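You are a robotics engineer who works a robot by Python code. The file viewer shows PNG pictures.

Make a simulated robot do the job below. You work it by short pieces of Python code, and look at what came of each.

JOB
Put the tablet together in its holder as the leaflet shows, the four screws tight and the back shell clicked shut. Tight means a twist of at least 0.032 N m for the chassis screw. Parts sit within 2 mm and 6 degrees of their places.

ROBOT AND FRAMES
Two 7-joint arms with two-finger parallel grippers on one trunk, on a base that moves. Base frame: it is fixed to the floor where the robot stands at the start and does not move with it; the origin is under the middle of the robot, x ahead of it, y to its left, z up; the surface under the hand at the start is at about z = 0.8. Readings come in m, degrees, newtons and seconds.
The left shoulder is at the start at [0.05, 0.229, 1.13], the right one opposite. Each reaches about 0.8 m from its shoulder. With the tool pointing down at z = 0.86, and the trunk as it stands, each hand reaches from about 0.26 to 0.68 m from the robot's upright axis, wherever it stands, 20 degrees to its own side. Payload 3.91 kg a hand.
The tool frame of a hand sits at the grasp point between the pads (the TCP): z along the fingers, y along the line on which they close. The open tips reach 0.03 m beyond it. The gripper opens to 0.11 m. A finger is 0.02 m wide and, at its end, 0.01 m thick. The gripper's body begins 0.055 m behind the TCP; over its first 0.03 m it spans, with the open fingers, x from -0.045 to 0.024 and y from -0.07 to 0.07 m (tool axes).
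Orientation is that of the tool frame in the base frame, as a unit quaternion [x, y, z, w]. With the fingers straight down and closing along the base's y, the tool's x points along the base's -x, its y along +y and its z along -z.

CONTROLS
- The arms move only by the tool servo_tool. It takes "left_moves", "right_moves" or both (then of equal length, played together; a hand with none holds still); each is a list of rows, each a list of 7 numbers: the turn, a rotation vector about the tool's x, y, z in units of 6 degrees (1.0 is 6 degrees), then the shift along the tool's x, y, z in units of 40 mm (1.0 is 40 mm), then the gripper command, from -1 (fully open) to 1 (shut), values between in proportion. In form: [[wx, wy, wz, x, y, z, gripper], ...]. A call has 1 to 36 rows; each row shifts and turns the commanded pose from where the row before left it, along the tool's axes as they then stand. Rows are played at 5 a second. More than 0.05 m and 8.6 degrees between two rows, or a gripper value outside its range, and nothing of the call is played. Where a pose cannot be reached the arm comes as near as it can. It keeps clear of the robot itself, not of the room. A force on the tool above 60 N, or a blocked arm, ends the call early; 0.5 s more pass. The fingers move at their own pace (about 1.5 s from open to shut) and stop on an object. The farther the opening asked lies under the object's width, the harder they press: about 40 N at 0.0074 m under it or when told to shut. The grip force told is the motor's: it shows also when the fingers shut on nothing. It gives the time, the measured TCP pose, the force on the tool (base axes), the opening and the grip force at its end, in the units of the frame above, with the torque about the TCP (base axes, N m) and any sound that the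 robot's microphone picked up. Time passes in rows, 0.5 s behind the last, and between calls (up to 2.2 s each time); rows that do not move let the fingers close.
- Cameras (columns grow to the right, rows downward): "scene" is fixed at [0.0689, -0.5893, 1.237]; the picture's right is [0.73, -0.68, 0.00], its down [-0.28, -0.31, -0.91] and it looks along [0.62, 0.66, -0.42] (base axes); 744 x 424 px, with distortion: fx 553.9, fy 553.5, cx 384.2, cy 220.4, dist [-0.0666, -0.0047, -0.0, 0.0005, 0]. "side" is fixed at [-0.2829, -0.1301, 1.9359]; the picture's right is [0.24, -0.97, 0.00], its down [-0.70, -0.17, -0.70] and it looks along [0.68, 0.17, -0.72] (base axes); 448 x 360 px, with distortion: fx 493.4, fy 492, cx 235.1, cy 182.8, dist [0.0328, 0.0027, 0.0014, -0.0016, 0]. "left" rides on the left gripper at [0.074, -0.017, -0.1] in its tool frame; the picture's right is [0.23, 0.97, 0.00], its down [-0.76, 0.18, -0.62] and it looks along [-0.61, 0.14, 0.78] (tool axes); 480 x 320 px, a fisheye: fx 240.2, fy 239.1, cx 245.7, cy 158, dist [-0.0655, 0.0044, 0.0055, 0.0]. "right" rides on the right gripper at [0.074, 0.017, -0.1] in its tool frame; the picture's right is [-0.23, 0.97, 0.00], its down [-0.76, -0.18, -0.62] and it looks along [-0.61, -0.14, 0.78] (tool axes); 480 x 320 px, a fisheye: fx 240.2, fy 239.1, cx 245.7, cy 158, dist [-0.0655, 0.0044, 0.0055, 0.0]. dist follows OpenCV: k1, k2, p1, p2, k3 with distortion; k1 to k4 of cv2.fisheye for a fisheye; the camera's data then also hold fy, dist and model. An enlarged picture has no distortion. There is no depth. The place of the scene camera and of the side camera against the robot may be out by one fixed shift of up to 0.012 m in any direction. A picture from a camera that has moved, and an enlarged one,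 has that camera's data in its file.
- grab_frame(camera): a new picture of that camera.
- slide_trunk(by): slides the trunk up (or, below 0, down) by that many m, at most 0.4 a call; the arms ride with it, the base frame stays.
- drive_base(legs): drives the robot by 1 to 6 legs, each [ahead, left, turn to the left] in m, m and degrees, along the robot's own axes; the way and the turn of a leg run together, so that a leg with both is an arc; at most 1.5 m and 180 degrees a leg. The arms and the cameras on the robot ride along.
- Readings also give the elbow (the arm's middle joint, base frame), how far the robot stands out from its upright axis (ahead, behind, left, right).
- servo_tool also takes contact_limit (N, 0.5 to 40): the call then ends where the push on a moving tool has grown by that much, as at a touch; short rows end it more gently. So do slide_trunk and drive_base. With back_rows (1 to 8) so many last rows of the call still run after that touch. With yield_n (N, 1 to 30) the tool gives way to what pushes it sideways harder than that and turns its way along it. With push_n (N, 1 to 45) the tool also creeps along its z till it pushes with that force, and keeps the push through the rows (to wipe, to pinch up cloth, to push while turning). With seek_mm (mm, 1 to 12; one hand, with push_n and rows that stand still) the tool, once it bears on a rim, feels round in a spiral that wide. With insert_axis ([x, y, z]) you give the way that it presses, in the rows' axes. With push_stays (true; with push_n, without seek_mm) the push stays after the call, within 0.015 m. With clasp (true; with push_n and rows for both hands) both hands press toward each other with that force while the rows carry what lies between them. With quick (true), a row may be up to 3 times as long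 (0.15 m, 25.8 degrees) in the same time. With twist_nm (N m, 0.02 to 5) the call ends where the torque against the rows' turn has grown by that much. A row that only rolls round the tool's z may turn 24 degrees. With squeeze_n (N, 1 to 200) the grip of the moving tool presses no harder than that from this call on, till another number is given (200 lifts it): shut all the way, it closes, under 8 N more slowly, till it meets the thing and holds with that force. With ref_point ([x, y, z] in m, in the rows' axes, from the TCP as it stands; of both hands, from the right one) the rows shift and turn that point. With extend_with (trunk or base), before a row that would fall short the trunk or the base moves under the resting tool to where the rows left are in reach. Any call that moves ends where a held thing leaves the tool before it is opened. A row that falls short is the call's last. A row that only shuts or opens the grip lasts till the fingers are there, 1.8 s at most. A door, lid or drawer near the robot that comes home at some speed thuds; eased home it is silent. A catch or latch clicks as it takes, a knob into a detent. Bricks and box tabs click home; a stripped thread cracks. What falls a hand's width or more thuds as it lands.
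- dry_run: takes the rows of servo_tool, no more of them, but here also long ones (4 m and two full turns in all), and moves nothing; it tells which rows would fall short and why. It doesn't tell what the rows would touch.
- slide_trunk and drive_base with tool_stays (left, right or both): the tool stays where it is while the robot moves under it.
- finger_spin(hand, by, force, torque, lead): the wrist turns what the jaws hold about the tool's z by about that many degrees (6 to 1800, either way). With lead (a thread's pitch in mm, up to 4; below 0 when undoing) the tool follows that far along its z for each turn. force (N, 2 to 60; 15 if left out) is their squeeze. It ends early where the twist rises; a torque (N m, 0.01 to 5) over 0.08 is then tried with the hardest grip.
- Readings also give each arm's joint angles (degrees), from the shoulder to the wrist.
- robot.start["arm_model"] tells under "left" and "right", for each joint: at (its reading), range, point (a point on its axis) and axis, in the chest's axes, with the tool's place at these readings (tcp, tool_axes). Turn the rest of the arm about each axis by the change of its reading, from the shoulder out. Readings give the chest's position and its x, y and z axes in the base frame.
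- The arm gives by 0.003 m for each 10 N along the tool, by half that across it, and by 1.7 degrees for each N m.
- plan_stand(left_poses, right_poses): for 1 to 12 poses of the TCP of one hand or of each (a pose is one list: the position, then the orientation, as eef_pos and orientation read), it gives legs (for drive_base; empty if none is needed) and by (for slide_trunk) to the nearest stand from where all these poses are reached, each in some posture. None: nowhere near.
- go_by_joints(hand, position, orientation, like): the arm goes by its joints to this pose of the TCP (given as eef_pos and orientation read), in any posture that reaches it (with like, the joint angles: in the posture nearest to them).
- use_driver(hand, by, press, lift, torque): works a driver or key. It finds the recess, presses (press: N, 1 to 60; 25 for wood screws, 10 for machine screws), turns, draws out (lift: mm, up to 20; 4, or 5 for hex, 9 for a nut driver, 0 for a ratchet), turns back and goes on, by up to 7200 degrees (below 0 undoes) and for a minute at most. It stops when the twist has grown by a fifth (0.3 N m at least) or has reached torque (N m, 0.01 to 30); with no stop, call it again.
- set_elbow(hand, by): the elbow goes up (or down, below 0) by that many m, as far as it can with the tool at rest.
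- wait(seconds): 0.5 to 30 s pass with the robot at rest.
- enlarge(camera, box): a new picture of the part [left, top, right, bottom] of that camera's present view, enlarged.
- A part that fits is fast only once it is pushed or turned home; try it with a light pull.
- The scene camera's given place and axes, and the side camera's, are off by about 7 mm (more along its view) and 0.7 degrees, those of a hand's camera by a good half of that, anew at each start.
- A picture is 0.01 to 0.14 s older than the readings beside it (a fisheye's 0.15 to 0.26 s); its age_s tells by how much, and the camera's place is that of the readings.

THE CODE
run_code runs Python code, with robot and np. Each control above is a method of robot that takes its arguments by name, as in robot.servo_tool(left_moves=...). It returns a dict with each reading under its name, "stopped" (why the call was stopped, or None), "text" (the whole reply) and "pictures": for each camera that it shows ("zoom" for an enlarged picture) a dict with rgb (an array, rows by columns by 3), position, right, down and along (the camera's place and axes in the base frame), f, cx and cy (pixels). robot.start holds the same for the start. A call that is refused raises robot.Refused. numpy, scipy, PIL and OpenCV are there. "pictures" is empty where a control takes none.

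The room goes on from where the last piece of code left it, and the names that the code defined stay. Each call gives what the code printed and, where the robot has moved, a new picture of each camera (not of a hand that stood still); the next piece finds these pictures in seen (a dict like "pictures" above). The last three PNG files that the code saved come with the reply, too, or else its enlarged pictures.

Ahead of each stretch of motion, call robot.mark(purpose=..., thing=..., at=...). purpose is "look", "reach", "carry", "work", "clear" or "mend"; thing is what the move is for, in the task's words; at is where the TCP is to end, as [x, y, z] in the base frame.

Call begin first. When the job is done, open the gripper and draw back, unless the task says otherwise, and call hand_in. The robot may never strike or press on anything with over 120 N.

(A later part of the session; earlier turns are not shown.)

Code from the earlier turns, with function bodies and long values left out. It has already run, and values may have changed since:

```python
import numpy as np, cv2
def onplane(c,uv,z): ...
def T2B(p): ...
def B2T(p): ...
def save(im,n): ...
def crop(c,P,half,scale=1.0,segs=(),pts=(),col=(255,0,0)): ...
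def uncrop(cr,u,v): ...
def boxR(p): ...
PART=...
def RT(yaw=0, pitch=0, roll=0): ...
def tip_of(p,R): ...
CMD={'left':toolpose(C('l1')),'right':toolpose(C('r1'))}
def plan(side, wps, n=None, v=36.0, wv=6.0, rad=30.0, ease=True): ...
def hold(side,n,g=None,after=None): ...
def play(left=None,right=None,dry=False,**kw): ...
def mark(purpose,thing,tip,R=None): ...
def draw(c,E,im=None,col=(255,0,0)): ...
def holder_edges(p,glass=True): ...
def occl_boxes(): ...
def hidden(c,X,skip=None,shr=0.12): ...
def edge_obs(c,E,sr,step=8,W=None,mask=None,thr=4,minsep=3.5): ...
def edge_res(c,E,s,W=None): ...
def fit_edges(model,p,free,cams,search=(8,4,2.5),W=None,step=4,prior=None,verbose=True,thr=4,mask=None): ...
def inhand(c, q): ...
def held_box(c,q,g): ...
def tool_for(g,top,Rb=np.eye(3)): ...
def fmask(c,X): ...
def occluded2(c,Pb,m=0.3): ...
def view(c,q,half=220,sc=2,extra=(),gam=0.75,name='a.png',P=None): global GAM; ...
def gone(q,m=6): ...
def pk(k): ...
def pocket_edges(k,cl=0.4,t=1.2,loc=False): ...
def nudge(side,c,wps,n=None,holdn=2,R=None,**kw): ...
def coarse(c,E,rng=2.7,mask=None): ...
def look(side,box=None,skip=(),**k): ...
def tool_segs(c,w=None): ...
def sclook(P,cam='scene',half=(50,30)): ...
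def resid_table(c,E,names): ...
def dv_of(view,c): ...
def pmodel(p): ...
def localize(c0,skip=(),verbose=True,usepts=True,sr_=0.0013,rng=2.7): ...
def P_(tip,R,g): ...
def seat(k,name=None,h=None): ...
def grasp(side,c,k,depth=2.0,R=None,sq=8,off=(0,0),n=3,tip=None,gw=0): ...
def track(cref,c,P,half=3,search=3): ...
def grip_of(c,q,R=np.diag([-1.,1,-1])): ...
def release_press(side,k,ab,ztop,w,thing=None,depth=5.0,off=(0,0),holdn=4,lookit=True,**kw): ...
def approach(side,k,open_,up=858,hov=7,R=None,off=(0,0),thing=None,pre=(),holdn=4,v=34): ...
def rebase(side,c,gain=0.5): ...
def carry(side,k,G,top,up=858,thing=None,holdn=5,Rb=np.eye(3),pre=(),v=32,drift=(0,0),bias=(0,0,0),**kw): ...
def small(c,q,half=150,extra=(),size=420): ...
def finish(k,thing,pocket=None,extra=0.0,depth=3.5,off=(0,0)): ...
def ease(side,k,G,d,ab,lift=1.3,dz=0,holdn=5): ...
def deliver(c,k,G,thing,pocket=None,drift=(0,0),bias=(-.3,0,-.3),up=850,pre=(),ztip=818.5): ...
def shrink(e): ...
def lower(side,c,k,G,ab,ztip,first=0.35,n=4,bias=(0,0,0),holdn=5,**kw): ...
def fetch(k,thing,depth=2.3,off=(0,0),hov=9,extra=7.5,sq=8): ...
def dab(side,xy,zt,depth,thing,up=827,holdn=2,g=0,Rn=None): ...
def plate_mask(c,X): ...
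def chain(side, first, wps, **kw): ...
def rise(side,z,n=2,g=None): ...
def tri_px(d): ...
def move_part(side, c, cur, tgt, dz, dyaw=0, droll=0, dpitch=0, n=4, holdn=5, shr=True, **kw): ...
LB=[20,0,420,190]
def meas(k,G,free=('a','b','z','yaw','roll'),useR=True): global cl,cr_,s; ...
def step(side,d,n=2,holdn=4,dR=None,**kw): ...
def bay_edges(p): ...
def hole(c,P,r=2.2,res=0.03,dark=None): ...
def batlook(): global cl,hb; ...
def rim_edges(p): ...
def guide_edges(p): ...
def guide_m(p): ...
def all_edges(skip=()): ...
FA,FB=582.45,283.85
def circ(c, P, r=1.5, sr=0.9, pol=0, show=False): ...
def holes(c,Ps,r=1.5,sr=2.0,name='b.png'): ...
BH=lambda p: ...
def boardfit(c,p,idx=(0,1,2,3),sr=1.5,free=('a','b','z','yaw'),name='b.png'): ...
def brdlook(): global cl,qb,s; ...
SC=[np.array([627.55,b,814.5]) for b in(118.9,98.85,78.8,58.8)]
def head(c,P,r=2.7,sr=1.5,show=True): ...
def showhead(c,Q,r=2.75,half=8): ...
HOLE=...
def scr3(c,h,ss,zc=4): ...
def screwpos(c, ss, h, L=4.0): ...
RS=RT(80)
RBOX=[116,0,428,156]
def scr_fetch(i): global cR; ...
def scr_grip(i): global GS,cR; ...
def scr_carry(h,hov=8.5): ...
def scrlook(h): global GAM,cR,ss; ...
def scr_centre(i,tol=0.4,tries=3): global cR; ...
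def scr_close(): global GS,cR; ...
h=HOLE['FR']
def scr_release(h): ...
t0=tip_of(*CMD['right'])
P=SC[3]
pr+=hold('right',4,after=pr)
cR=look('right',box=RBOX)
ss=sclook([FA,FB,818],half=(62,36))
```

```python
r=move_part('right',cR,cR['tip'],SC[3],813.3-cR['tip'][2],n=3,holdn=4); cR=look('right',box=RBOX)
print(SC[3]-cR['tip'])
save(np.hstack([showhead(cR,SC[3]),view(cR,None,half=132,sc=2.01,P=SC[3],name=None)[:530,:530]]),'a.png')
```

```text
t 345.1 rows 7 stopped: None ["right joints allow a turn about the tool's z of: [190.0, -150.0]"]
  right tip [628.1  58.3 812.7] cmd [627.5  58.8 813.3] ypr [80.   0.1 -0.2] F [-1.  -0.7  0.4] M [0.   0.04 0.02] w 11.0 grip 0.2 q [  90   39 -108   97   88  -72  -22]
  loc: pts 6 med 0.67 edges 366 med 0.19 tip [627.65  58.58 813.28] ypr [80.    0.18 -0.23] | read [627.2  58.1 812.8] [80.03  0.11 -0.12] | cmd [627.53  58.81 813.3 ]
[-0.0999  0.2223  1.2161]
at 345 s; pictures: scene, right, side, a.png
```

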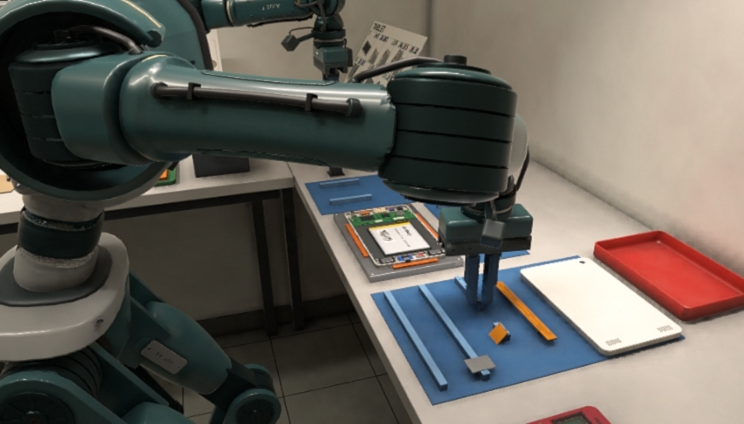

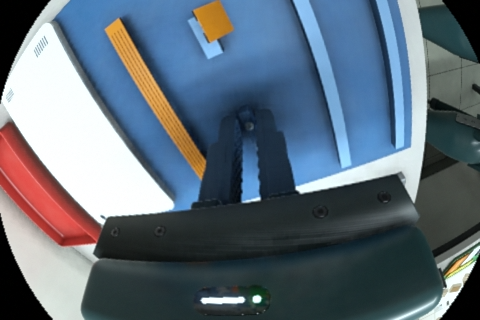

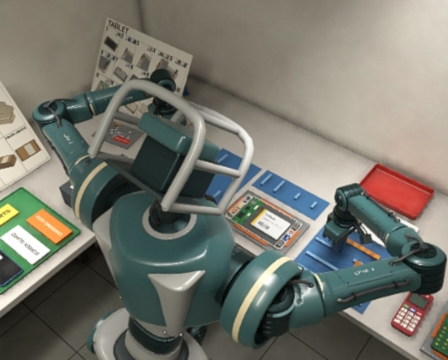

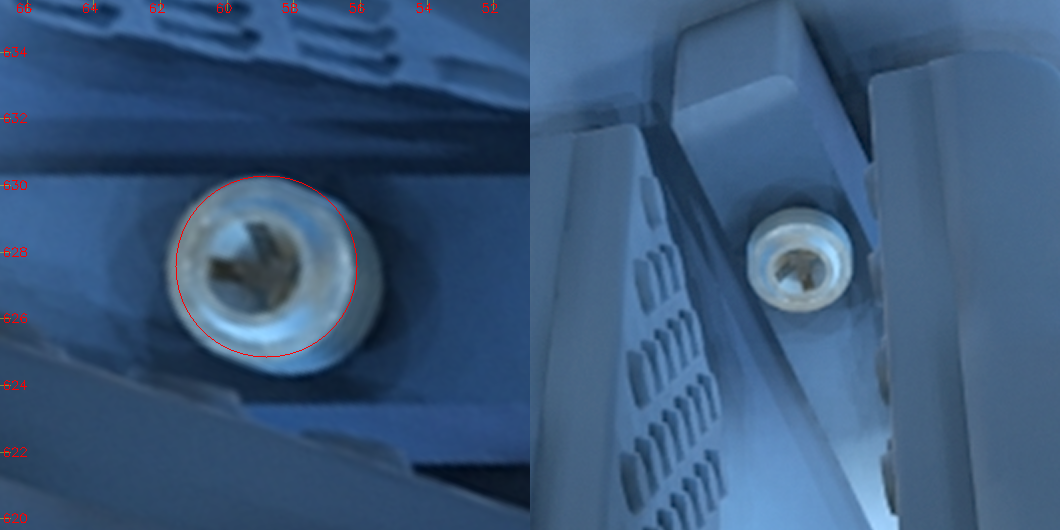

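```python
t0=tip_of(*CMD['right']); R=CMD['right'][1]; t=t0+[0,0,-0.55]
pr=[P_(t,R,11)]*2+[P_(t,R,0)]; pr+=hold('right',2,after=pr)
r=play(right=pr,squeeze_n=8); cR=look('right',box=RBOX); i0=showhead(cR,SC[3]); h=HOLE['NR']
if r['right_width']>0.00495: scr_carry(h,hov=6.5)
save(i0,'b.png')
```

```text
t 346.6 rows 5 stopped: None ["right joints allow a turn about the tool's z of: [190.0, -150.0]"]
  right tip [628.1  58.4 812.3] cmd [627.5  58.8 812.8] ypr [80.   0.2 -0. ] F [ 0.6 -0.6  0.4] M [-0.01 -0.   -0.02] w 4.8 grip 9.8 q [  90   38 -108   97   88  -72  -22]
  loc: pts 6 med 0.71 edges 349 med 0.22 tip [627.67  58.77 812.84] ypr [80.01  0.17 -0.24] | read [627.2  58.2 812.4] [80.04  0.12 -0.06] | cmd [627.53  58.81 812.75]
at 347 s; pictures: scene, right, side, b.png
```

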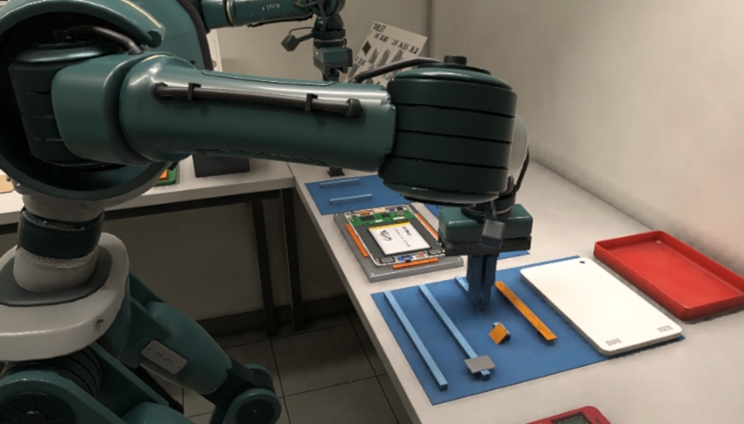

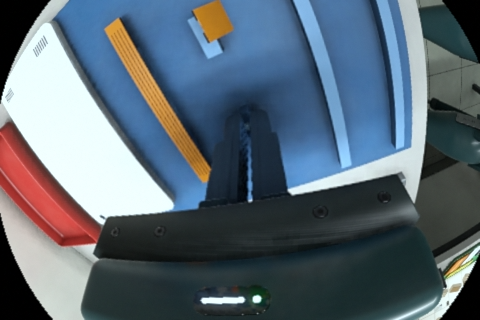

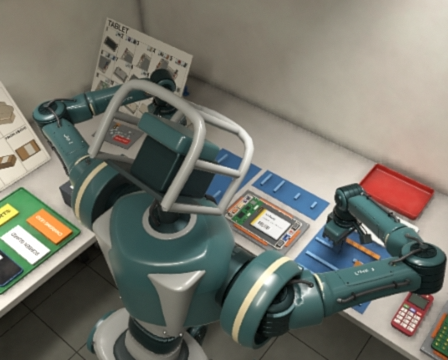

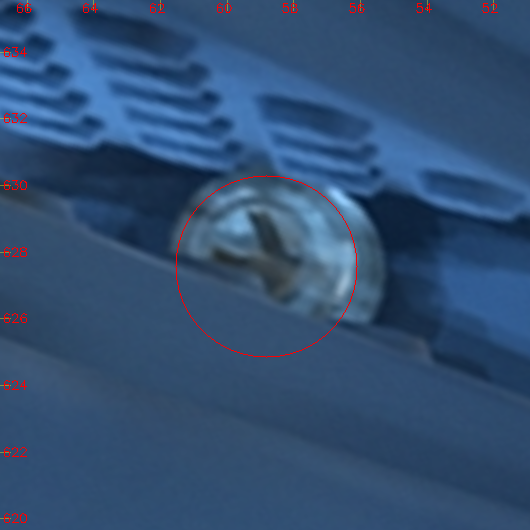

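```python
scr_carry(h,hov=6.5)
```

```text
t 350.3 rows 18 stopped: None ["right joints allow a turn about the tool's z of: [160.0, -180.0]"]
  right tip [528.3 222.9 825.2] cmd [528.  221.8 825.1] ypr [79.9  0.1  0.3] F [-0.5  0.2  0. ] M [ 0.03  0.01 -0.05] w 4.9 grip 10.4 q [  90   17 -106  107   86  -75   10]
  loc: pts 1 med 1.09 edges 232 med 0.20 tip [528.53 222.07 825.38] ypr [80.03  0.04  0.23] | read [528.8 222.5 825.3] [79.92  0.06  0.28] | cmd [527.95 221.85 825.1 ]
  hand off hole by [0.58 0.22 8.08]
at 350 s; pictures: scene, right, side, a.png
```

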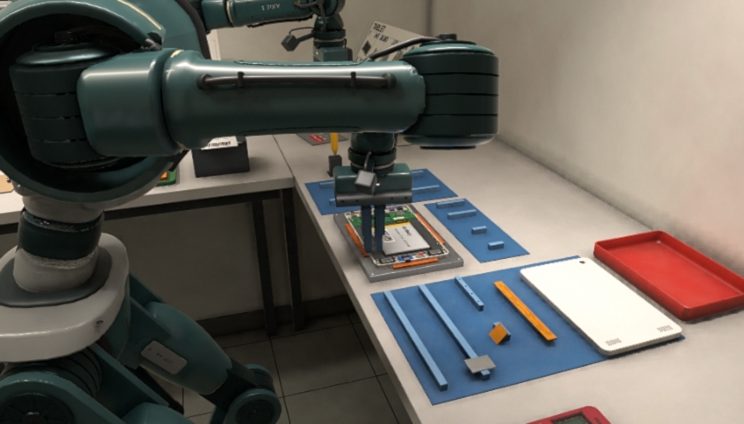

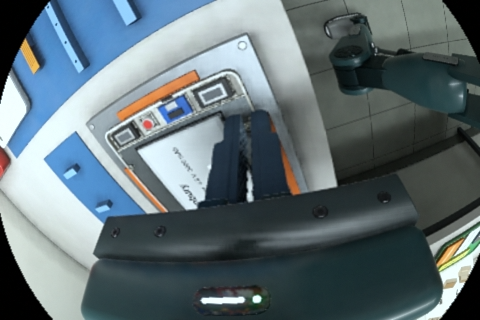

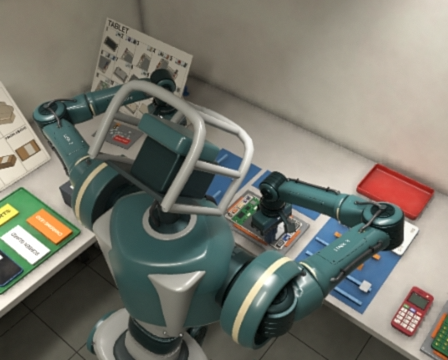

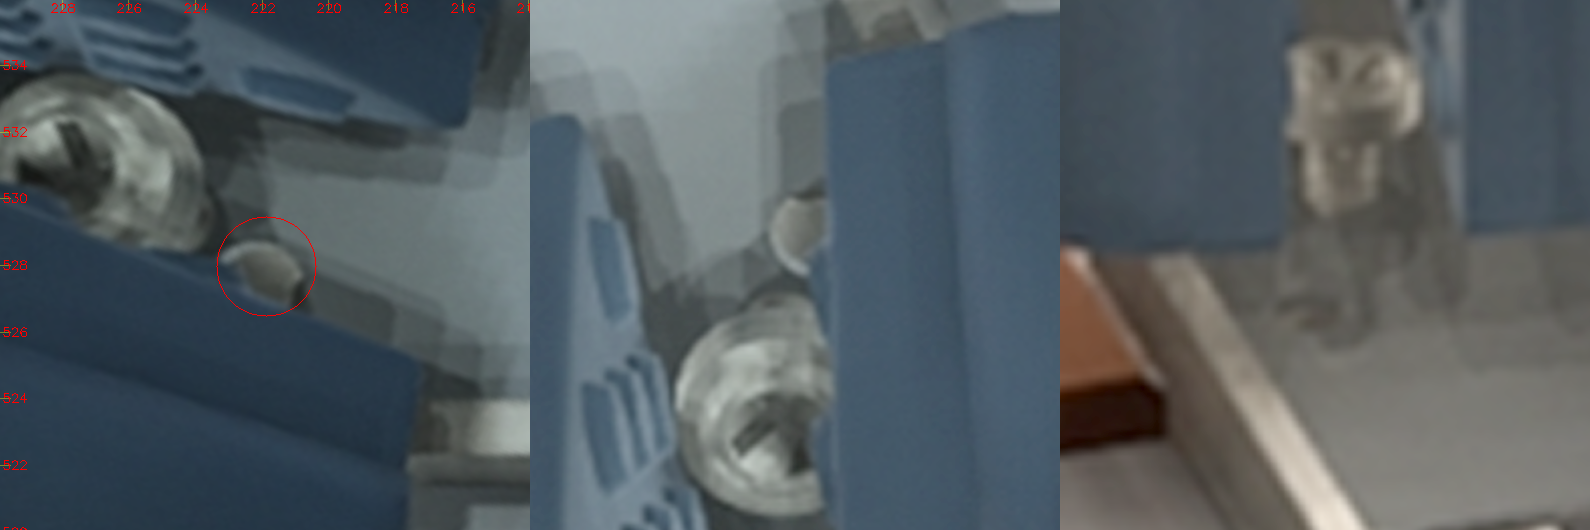

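```python
r=step('right',[-0.65,0.1,-2.0],n=2,holdn=4)
scrlook(h)
```

```text
t 351.6 rows 6 stopped: None ["right joints allow a turn about the tool's z of: [160.0, -180.0]"]
  right tip [527.3 222.8 823.5] cmd [527.3 222.  823.1] ypr [79.9  0.1  0.3] F [ 0.9 -1.2 -0.1] M [ 0.02  0.01 -0.01] w 4.9 grip 10.0 q [  90   17 -106  107   86  -74   10]
  loc: pts 1 med 1.23 edges 233 med 0.18 tip [527.32 222.42 824.06] ypr [80.04  0.02  0.26] | read [527.4 223.  823.6] [79.97  0.03  0.3 ] | cmd [527.3  221.95 823.1 ]
  hand off hole by [-0.63  0.57  6.76]
at 352 s; pictures: scene, side, a.png
```

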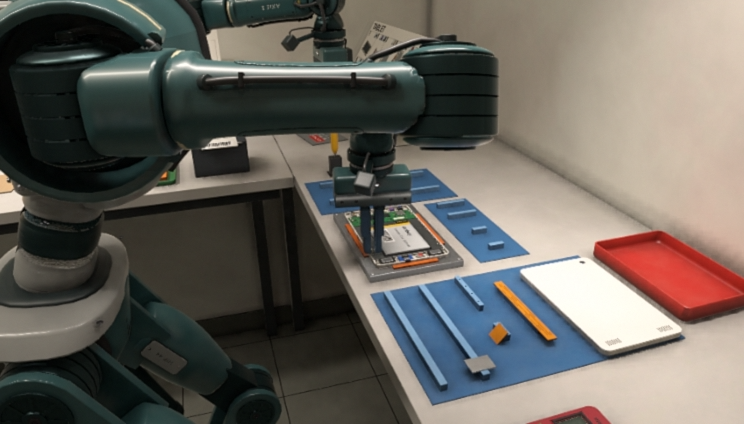

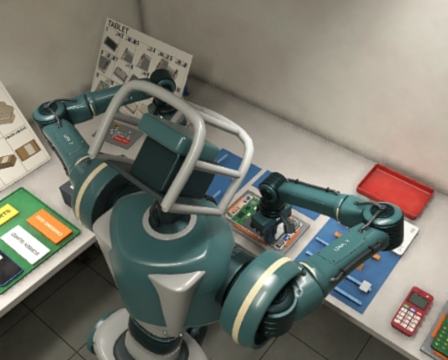

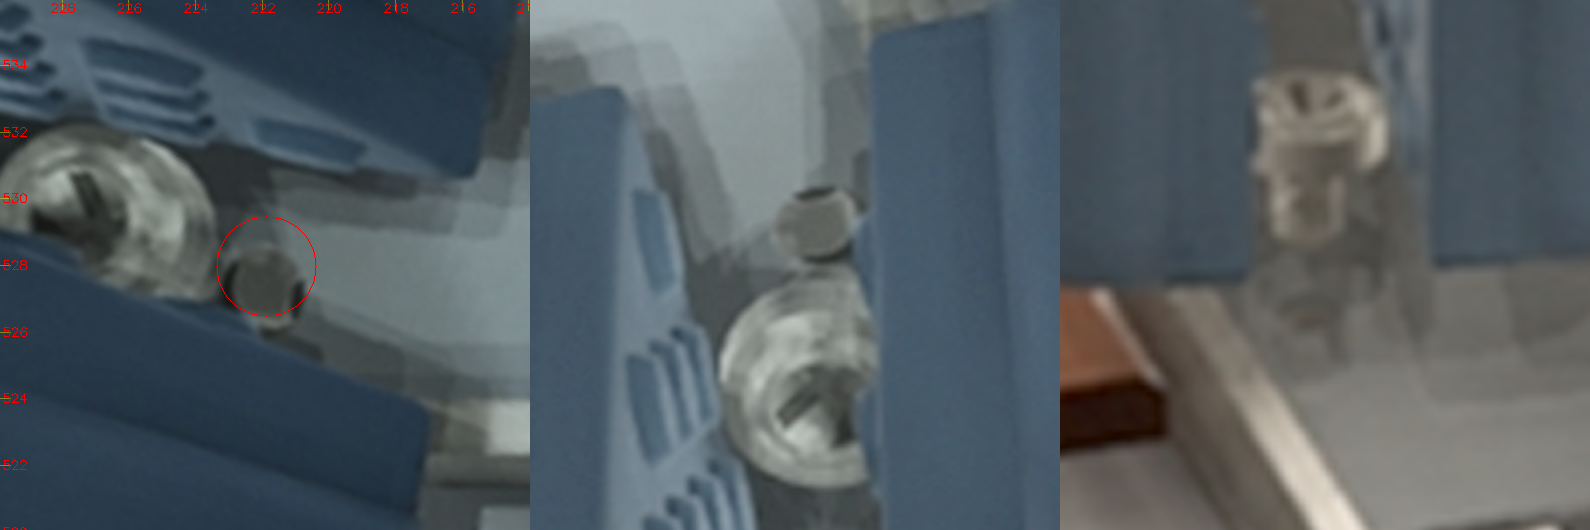

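```python
r=step('right',[0,0,-3.3],n=4,holdn=4)
scrlook(h)
```

```text
t 353.3 rows 8 stopped: None ["right joints allow a turn about the tool's z of: [160.0, -180.0]"]
  right tip [528.  223.  819.4] cmd [527.3 222.  819.8] ypr [79.9  0.1  0.3] F [-0.2  0.5  0.2] M [-0.01  0.   -0.03] w 4.8 grip 9.9 q [  91   16 -107  107   86  -73   10]
  loc: pts 1 med 2.69 edges 223 med 0.34 tip [527.68 222.6  818.19] ypr [80.06  0.01  0.29] | read [527.4 222.5 819.1] [79.99  0.03  0.29] | cmd [527.3  221.95 819.8 ]
  hand off hole by [-0.27  0.75  0.89]
at 353 s; pictures: scene, right, side, a.png
```

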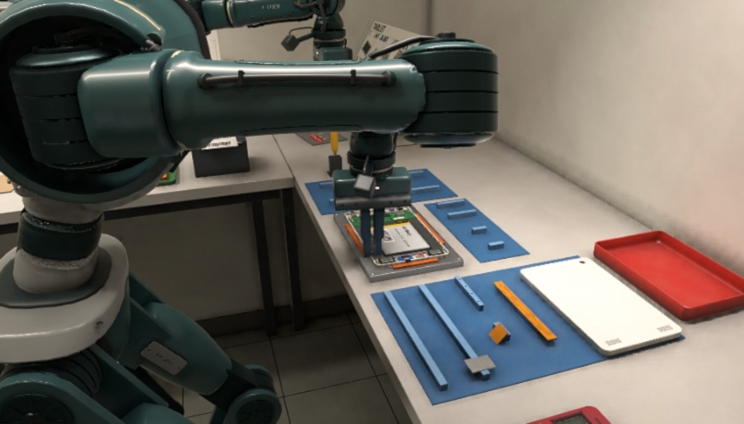

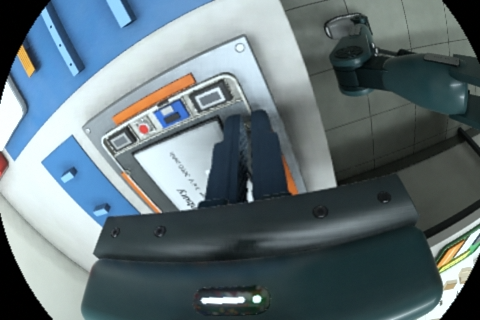

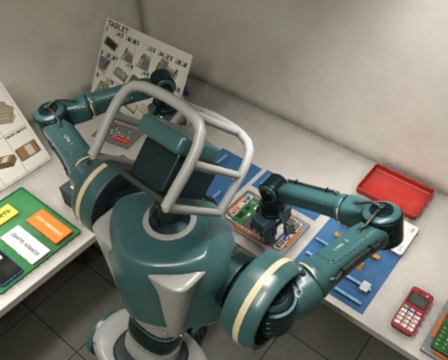

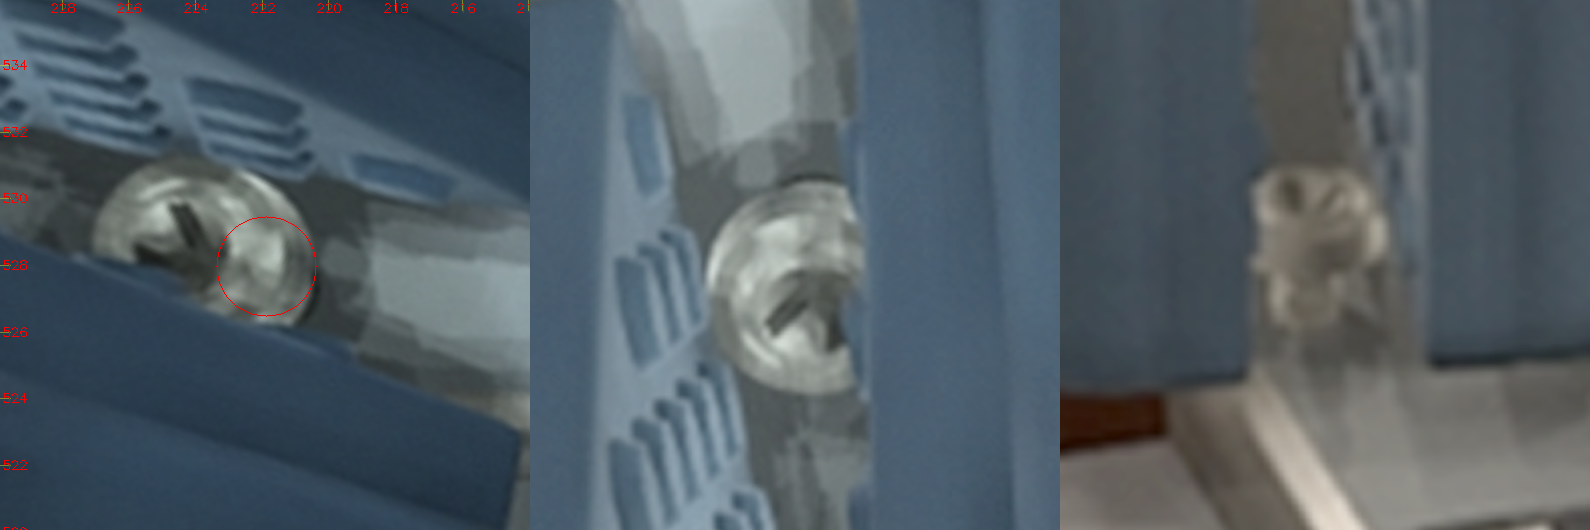

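```python
cl=look('left',box=[20,0,420,190]); cd=cl
sd=sclook([568,628.7,890],half=(24,50))
def hexed(p):
    E=[]; R=boxR(p); o=np.array([p['a'],p['b'],0]); r=p['w']/np.sqrt(3)
    for i in range(6):
        t=np.radians(60*i); n1=[np.cos(t-np.pi/6),np.sin(t-np.pi/6),0]; n2=[np.cos(t+np.pi/6),np.sin(t+np.pi/6),0]
        E.append(([r*np.cos(t),r*np.sin(t),p['z1']-p['z']],[r*np.cos(t),r*np.sin(t),p['z0']-p['z']],n1,n2))
        t2=t+np.pi/3; E.append(([r*np.cos(t),r*np.sin(t),p['z0']-p['z']],[r*np.cos(t2),r*np.sin(t2),p['z0']-p['z']],n2,[0,0,-1]))
    E=np.array(E,float)@R.T; E[:,:2]+=[p['a'],p['b'],p['z']]; return E
DR=dict(a=568,b=628.8,z=900,z0=850,z1=918,w=14,yaw=0,pitch=0,roll=0)
ims=[view(cl,None,half=300,sc=1.4,P=[568,628.8,900],name=None,extra=[hexed(DR)]),view(sd,None,half=250,sc=1.68,P=[568,628.8,880],name=None,extra=[hexed(DR)])]
save(np.hstack([i[:838,:838] for i in ims]),'a.png')
```

```text
loc: pts 2 med 0.74 edges 225 med 0.40 tip [564.69 627.9  946.07] ypr [ 0.05 -0.11  0.14] | read [565.3 628.  945.1] [ 0.01 -0.22  0.12] | cmd [568.  628.8 946. ]
at 353 s; pictures: a.png
```

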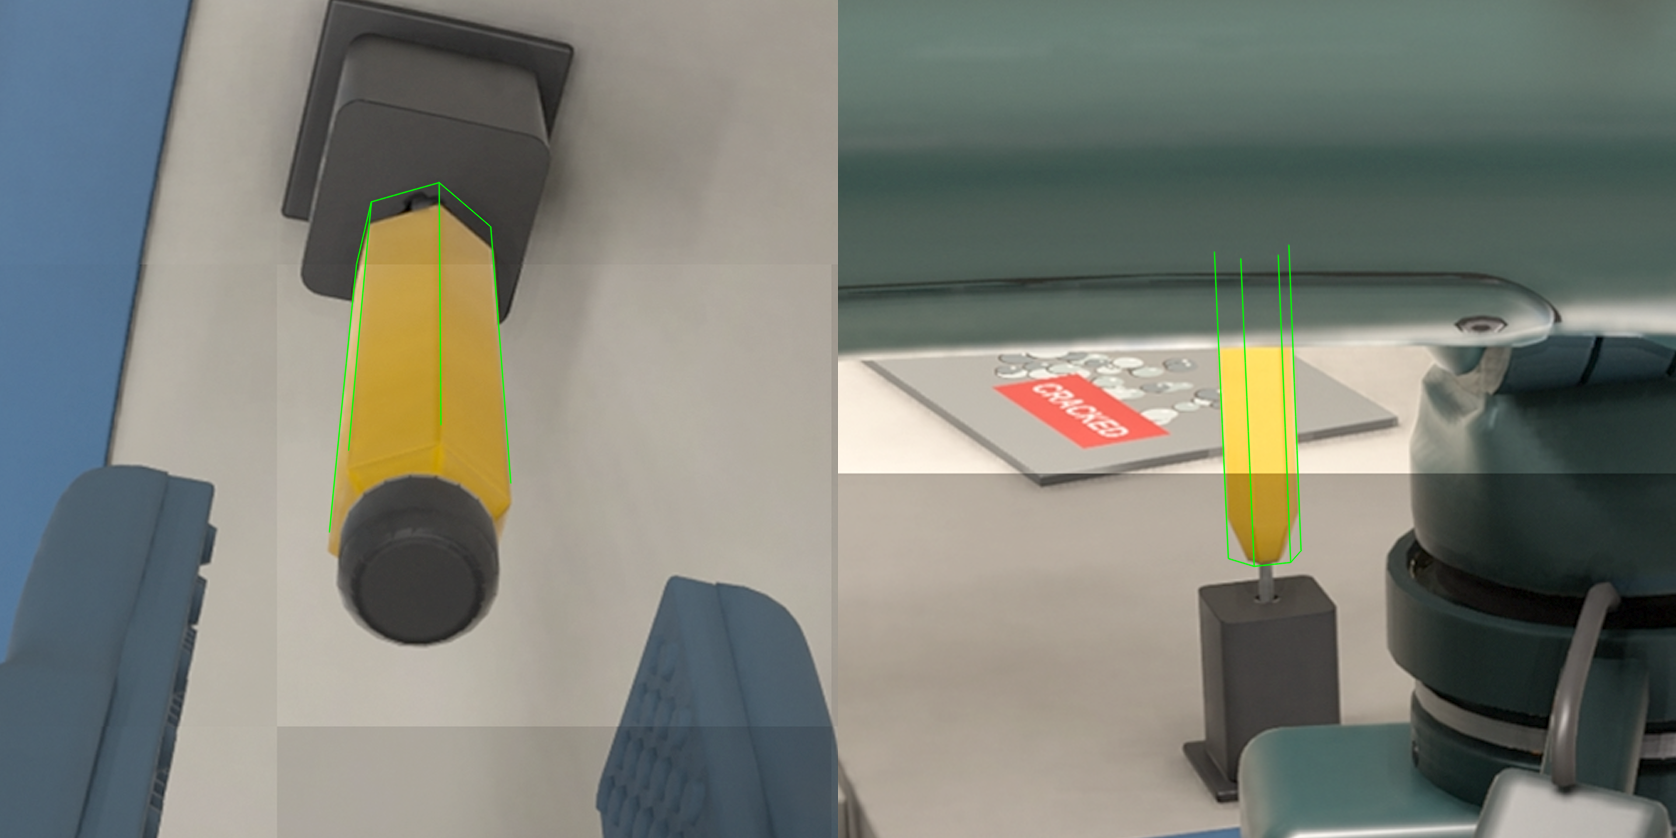

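```python
DR.update(z0=860,z1=918)
DR=fit_edges(hexed,DR,['a','b','yaw','pitch','roll','w','z0'],[cl,sd],search=(8,4,3),step=8,prior=dict(pitch=.5,roll=.5))
r=step('right',[0,0,-0.9],n=1,holdn=2)
pr=scr_release(h); t0=tip_of(*CMD['right']); pc=PART['can']
pr=chain('right',pr,[([t0[0],t0[1],838],None,9),([t0[0]+5,t0[1]-30,865],None,12),([pc['a'],pc['b'],890],RT(0),32)],v=34,wv=7,rad=12)
rebase('left',cl,0.6); RD=RT(DR['yaw']); TDR=np.array([DR['a'],DR['b'],872.0])
mark('reach','screwdriver',TDR,RD)
pl=plan('left',[([TDR[0],TDR[1],930],RD,30),(TDR,RD,24)],v=12,rad=8); print(len(pl),len(pr))
pl=hold('left',max(0,len(pr)-len(pl)))+pl; pl+=hold('left',4,after=pl)
r=play(left=pl,right=pr)
cl=look('left',box=[20,0,420,190]); sd=sclook([568,628.7,890],half=(24,50))
D2=fit_edges(hexed,{**DR,'z1':872},['a','b'],[cl],search=(12,6,3),step=6,mask=fmask)
ims=[view(cl,None,half=300,sc=1.4,P=[568,628.8,870],name=None,extra=[hexed(D2)]),view(sd,None,half=250,sc=1.68,P=[568,628.8,880],name=None)]
save(np.hstack([i[:838,:838] for i in ims]),'a.png')
ss=sclook([FA,FB,818],half=(62,36)); GAM=0.7
save(np.hstack([crop(ss,T2B(HOLE[k_]+[0,0,2]),30,7)[0] for k_ in('NL','FL','NR','FR')]),'b.png')
```

```text
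{'a': 568.07, 'b': 628.8, 'yaw': 0.4, 'pitch': 0.06, 'roll': 0.02, 'w': 13.93, 'z0': 857.92, 'med': 0.19, 'n': 123}
t 354.0 rows 3 stopped: None ["right joints allow a turn about the tool's z of: [160.0, -180.0]"]
  right tip [528.3 223.5 819.3] cmd [527.3 222.  818.9] ypr [79.9  0.1  0.3] F [-1.4  0.2  0.5] M [0.   0.   0.05] w 4.8 grip 9.5 q [  91   16 -107  107   86  -73   10]
9 20
t 359.0 rows 24 stopped: None ["left joints allow a turn about the tool's z of: [20.0, -320.0]", "right joints allow a turn about the tool's z of: [120.0, -220.0]"]
  left tip [569.5 628.5 869.7] cmd [568.1 628.8 872. ] ypr [0.7 0.  0. ] F [ 0.1 -0.   0.3] M [ 0.01  0.   -0.01] w 25.1 grip 0.1 q [  81   78  -87  108  -94   85 -149]
  right tip [569.3 -58.5 890.9] cmd [569.3 -59.  890. ] ypr [-0.  -0.  -0.1] F [ 0.2 -0.5 -0.7] M [0.   0.01 0.  ] w 30.7 grip 0.0 q [ 100   64 -106  114   91  -82   48]
  loc: pts 0 med 0.00 edges 150 med 0.44 tip [568.61 627.94 870.77] ypr [0.5  0.01 0.03] | read [570.2 628.9 870.2] [ 0.58 -0.03  0.05] | cmd [568.07 628.8  872.  ]
{'a': 567.95, 'b': 628.22, 'med': 0.19, 'n': 55}
at 359 s; pictures: scene, right, left, side, a.png, b.png
```

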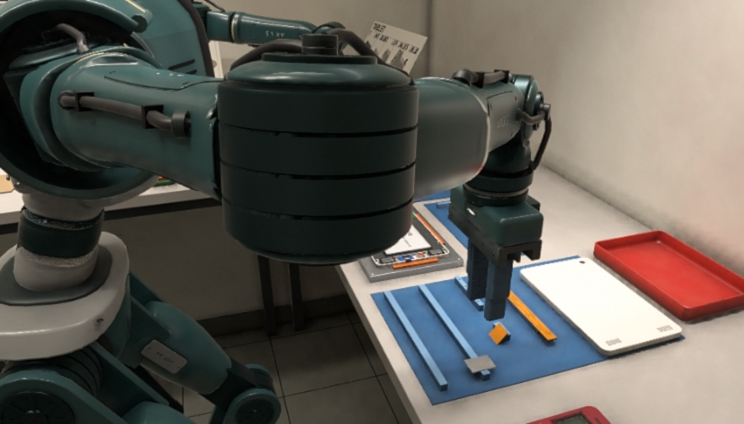

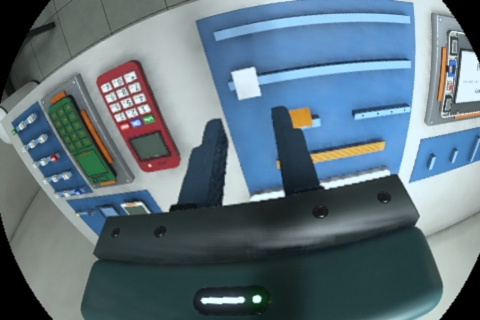

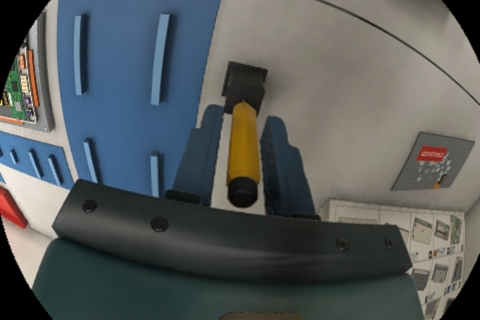

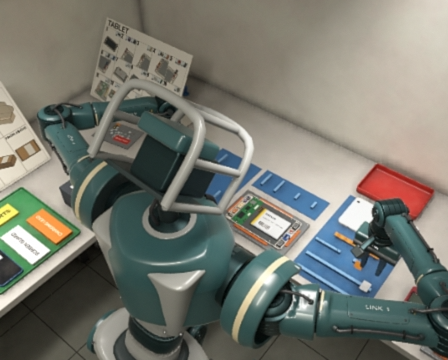

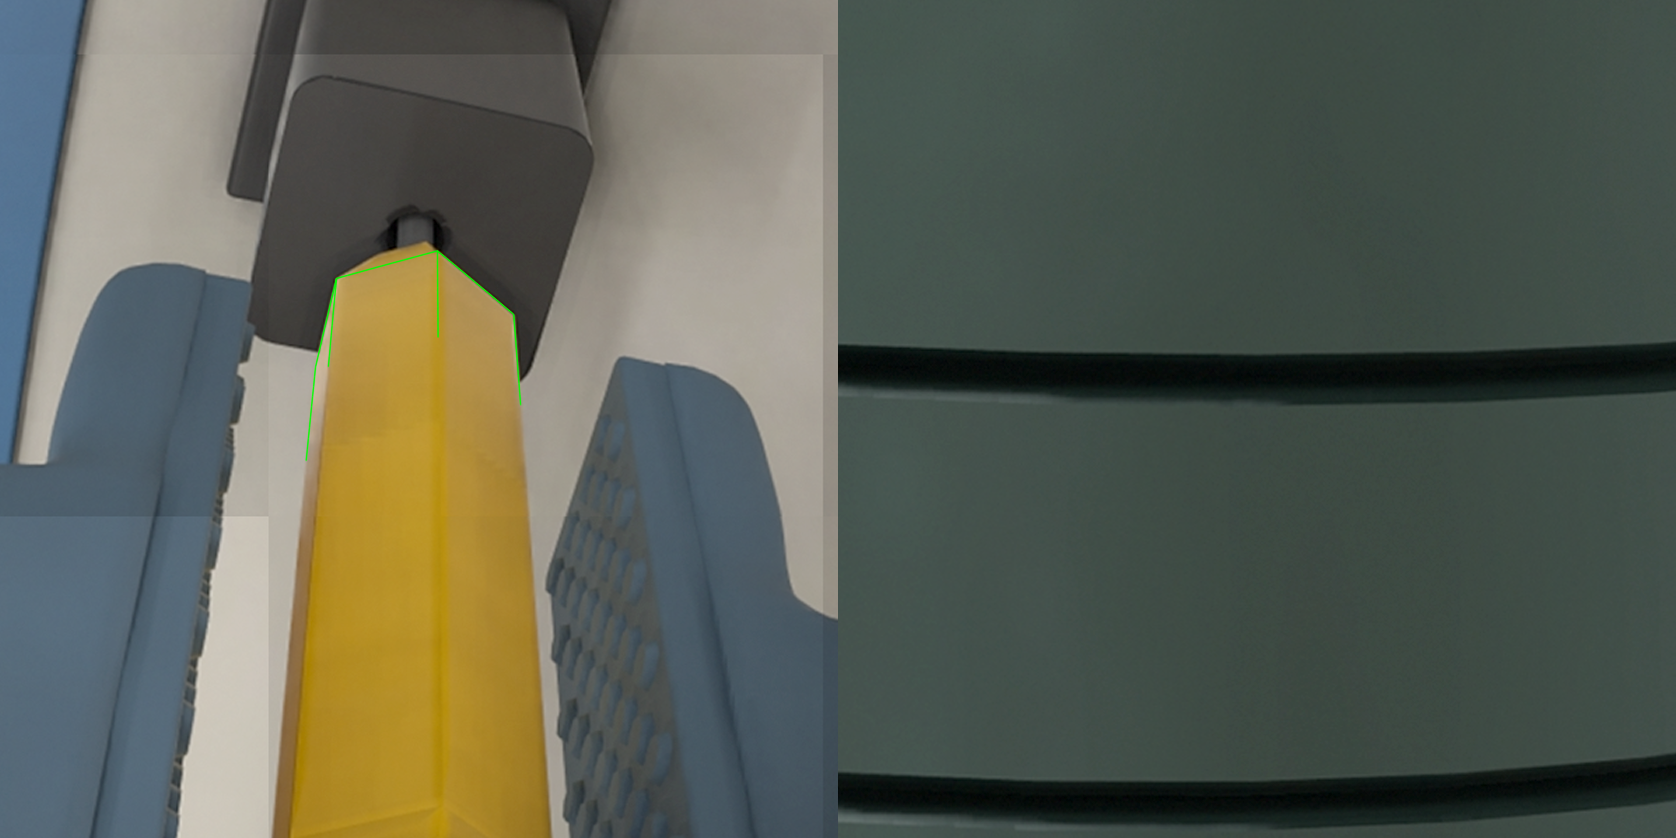

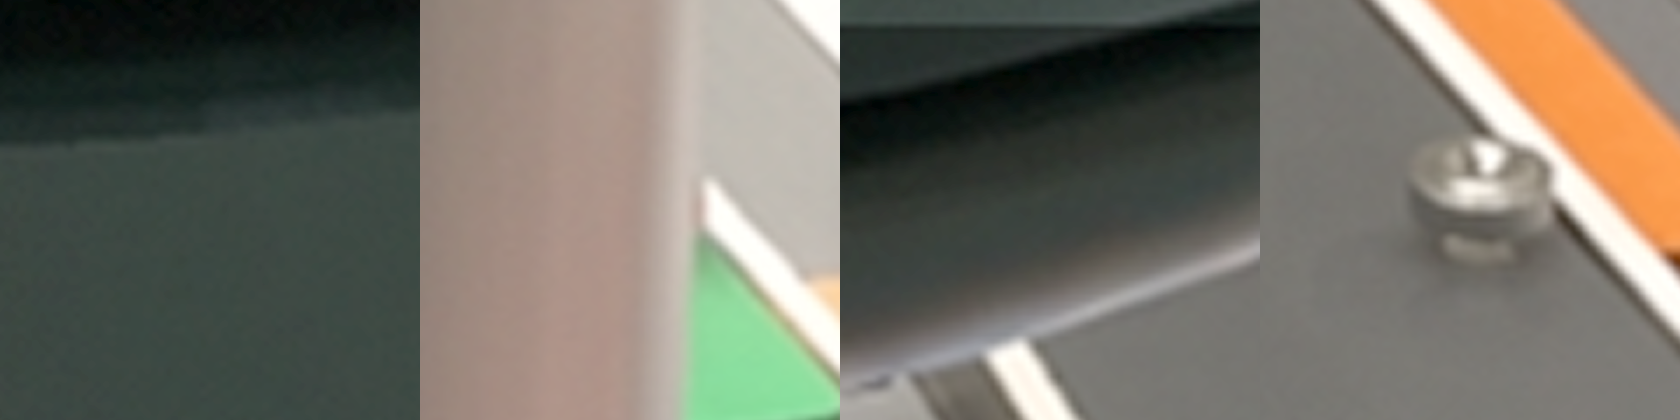

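```python
t0=tip_of(*CMD['left']); R=CMD['left'][1]; t=t0+[-.45,.15,0]
pr=[P_(t,R,22)]*2+[P_(t,R,0)]; pr+=hold('left',2,after=pr)
r=play(left=pr,squeeze_n=200)
cl=look('left',box=[20,0,420,190]); cdg=cl
D2=fit_edges(hexed,{**D2,'z1':872},['a','b'],[cl],search=(12,6,3),step=6,mask=fmask)
print('axis from tip',np.array([D2['a'],D2['b']])-cl['tip'][:2])
view(cl,None,half=300,sc=1.4,P=[568,628.8,870],name='a.png',extra=[hexed(D2)]);
```

```text
t 360.4 rows 5 stopped: None ["left joints allow a turn about the tool's z of: [20.0, -320.0]"]
  left tip [569.  628.7 869.9] cmd [567.6 629.  872. ] ypr [0.7 0.  0. ] F [-0.8 -0.1  0.6] M [-0.02  0.01 -0.01] w 13.4 grip 39.9 q [  81   78  -87  108  -94   85 -149]
  loc: pts 0 med 0.00 edges 149 med 0.43 tip [568.16 628.1  870.94] ypr [0.52 0.02 0.04] | read [569.6 629.1 870.4] [ 0.58 -0.02  0.06] | cmd [567.62 628.95 872.  ]
{'a': 568.23, 'b': 628.17, 'med': 0.11, 'n': 30}
axis from tip [0.061  0.0664]
at 360 s; pictures: scene, left, side, a.png
```

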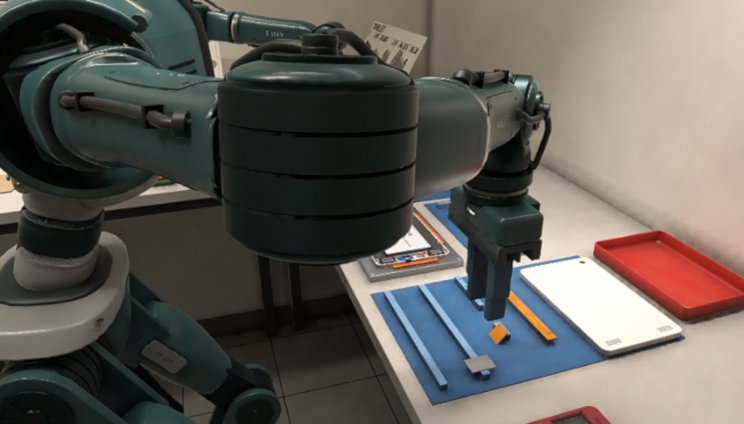

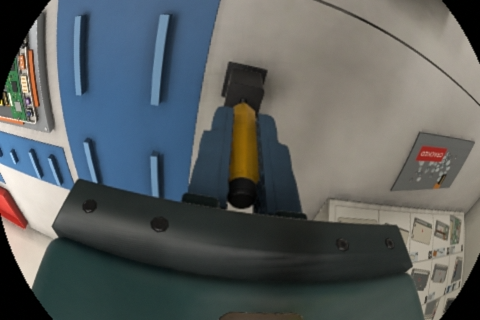

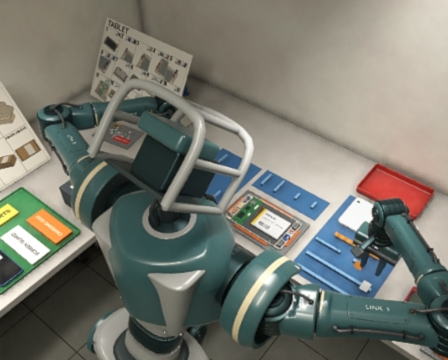

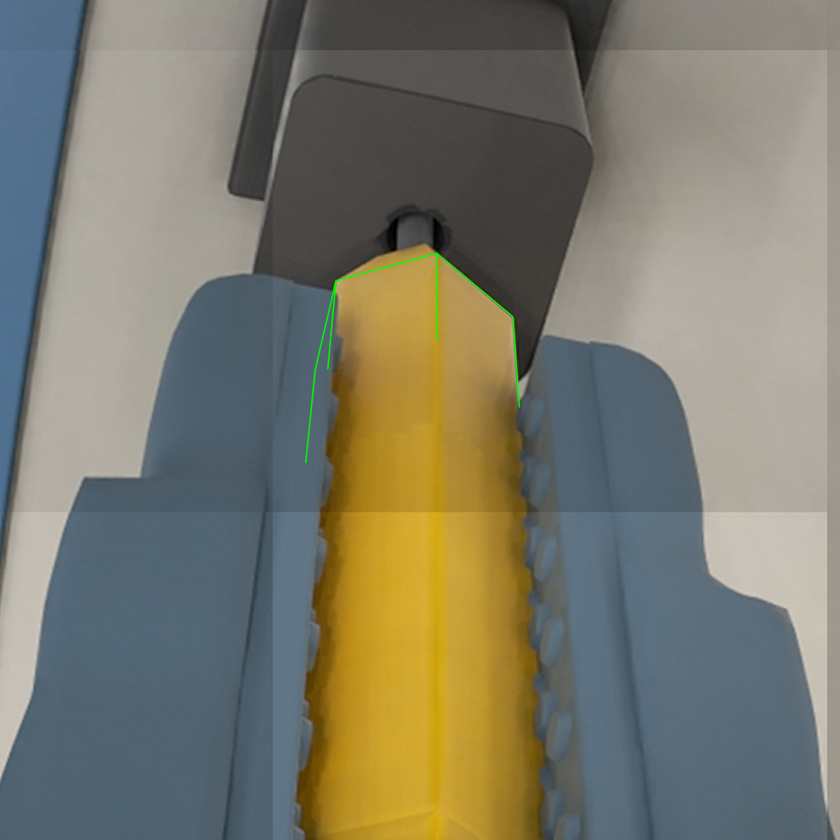

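```python
TDG=cl['tip'].copy(); RDG=CMD['left'][1].copy(); CMD_DG=tip_of(*CMD['left']).copy()
HD={'NL':np.array([527.8,342.1,822.2]),'FL':np.array([637.0,341.6,822.2]),'NR':np.array([527.5,222.2,820.9]),'FR':np.array([637.0,222.1,820.9])}
hd=HD['NL']; t0=tip_of(*CMD['left']); RW=RT(90)
mark('carry','screwdriver',hd+[0,0,75],RW)
first=[P_(t0+[0,0,z],CMD['left'][1],0) for z in(3,9,18,28,39,50,59)]
pl=chain('left',first,[([t0[0],t0[1]-20,940],None,None),([hd[0],hd[1],930],RW,None),([hd[0],hd[1],904],RW,None)],v=32,wv=7,rad=20); pl+=hold('left',5,after=pl)
r=play(left=pl)
cl=look('left',box=LB)
t=cl['tip']; ax=B2T(cl['R'][:,2])/1e3
GAM=.7; im,crd=crop(cl,T2B(t+ax*62),130,3.2,pts=[T2B(t+ax*L) for L in(50,55,60,65,70)]+[T2B(hd)])
save(im,'a.png'); print(crd)
```

```text
t 366.5 rows 30 stopped: None ["left joints allow a turn about the tool's z of: [160.0, -180.0]"]
  left tip [531.2 340.8 901.9] cmd [527.8 342.1 904. ] ypr [90.1 -0.2  0.1] F [ 0.1 -0.  -0.3] M [ 0.03  0.01 -0.02] w 13.4 grip 40.1 q [ 86  38 -87 120 -93  92  -7]
  loc: pts 2 med 1.68 edges 294 med 0.28 tip [531.94 341.22 902.16] ypr [90.03 -0.27  0.07] | read [531.9 341.3 902.7] [90.07 -0.2   0.13] | cmd [527.8 342.1 904. ]
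(1335, 394, 3.2)
at 367 s; pictures: scene, left, side, a.png
```

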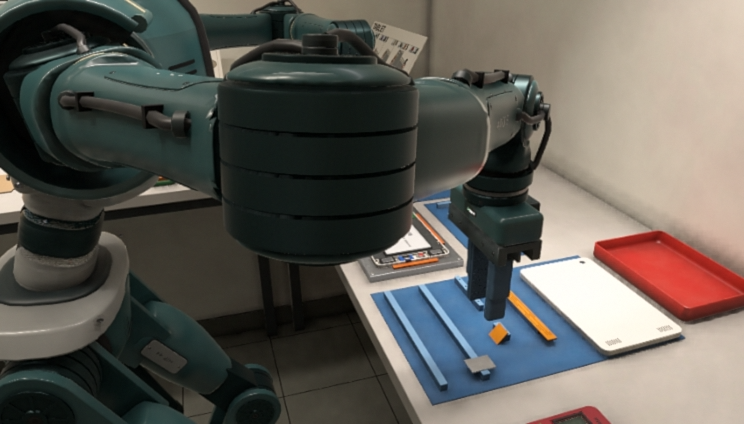

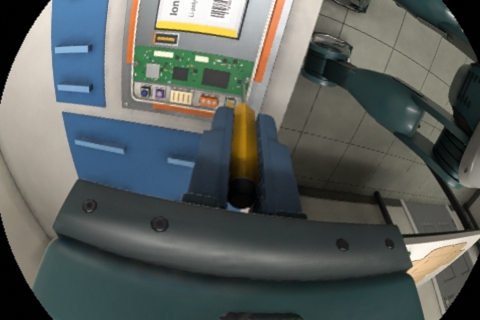

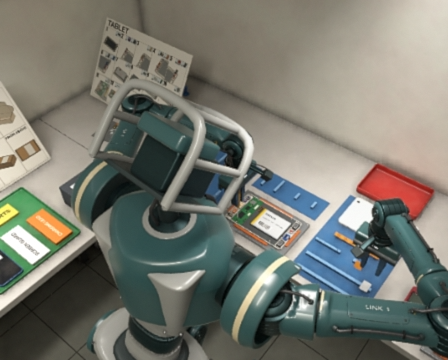

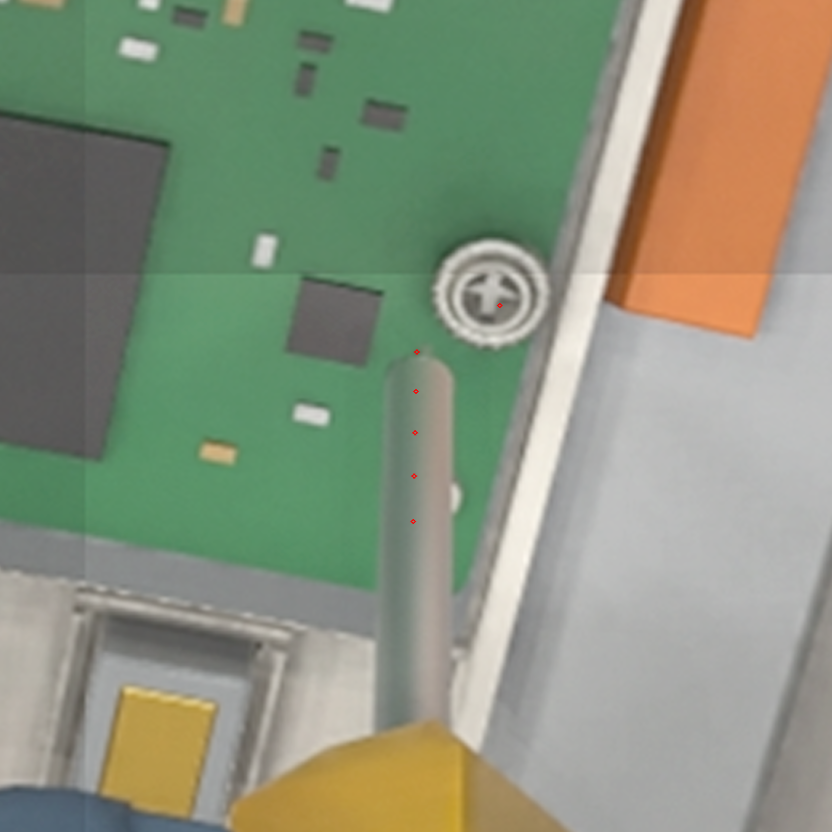

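```python
LD=69.0
def dtip(c): return c['tip']+B2T(c['R'][:,2])/1e3*LD
def dlook(k,name='a.png'):
    global cl,GAM
    cl=look('left',box=LB); hd=HD[k]; Q,sc_=circ(cl,hd,2.75,2.0); d=dtip(cl)
    print('  head',Q.round(2),sc_,'bit',d.round(2),'head-bit',(Q-d).round(2))
    GAM=.7; im,_=crop(cl,T2B(hd),75,4,pts=[T2B(d),T2B([d[0],d[1],hd[2]])]); save(np.hstack([im[:530,:530],showhead(cl,Q)]),name); return Q,d
Q=B2T(onplane(cl,uncrop(crd,492,293),0.8222)); print(Q); HD['NL']=Q
r=move_part('left',cl,dtip(cl),Q,Q[2]+6.5-dtip(cl)[2],dpitch=0.2,n=3,holdn=4)
Q,d=dlook('NL')
```

```text
[528.2776 341.5702 822.2   ]
t 368.0 rows 7 stopped: None ["left joints allow a turn about the tool's z of: [160.0, -180.0]"]
  left tip [528.5 342.  898.1] cmd [529.1 341.2 897.7] ypr [90.1 -0.2  0.1] F [0.2 0.3 0.2] M [ 0.03 -0.03  0.  ] w 13.4 grip 39.2 q [ 85  38 -88 120 -94  92  -7]
  loc: pts 2 med 1.52 edges 298 med 0.25 tip [528.15 341.99 897.49] ypr [90.04 -0.3   0.11] | read [528.9 342.5 897.8] [90.08 -0.25  0.15] | cmd [529.12 341.23 897.7 ]
  head [528.33 341.52 822.2 ] 5.3 bit [528.01 342.36 828.49] head-bit [ 0.31 -0.84 -6.29]
at 368 s; pictures: scene, left, side, a.png
```

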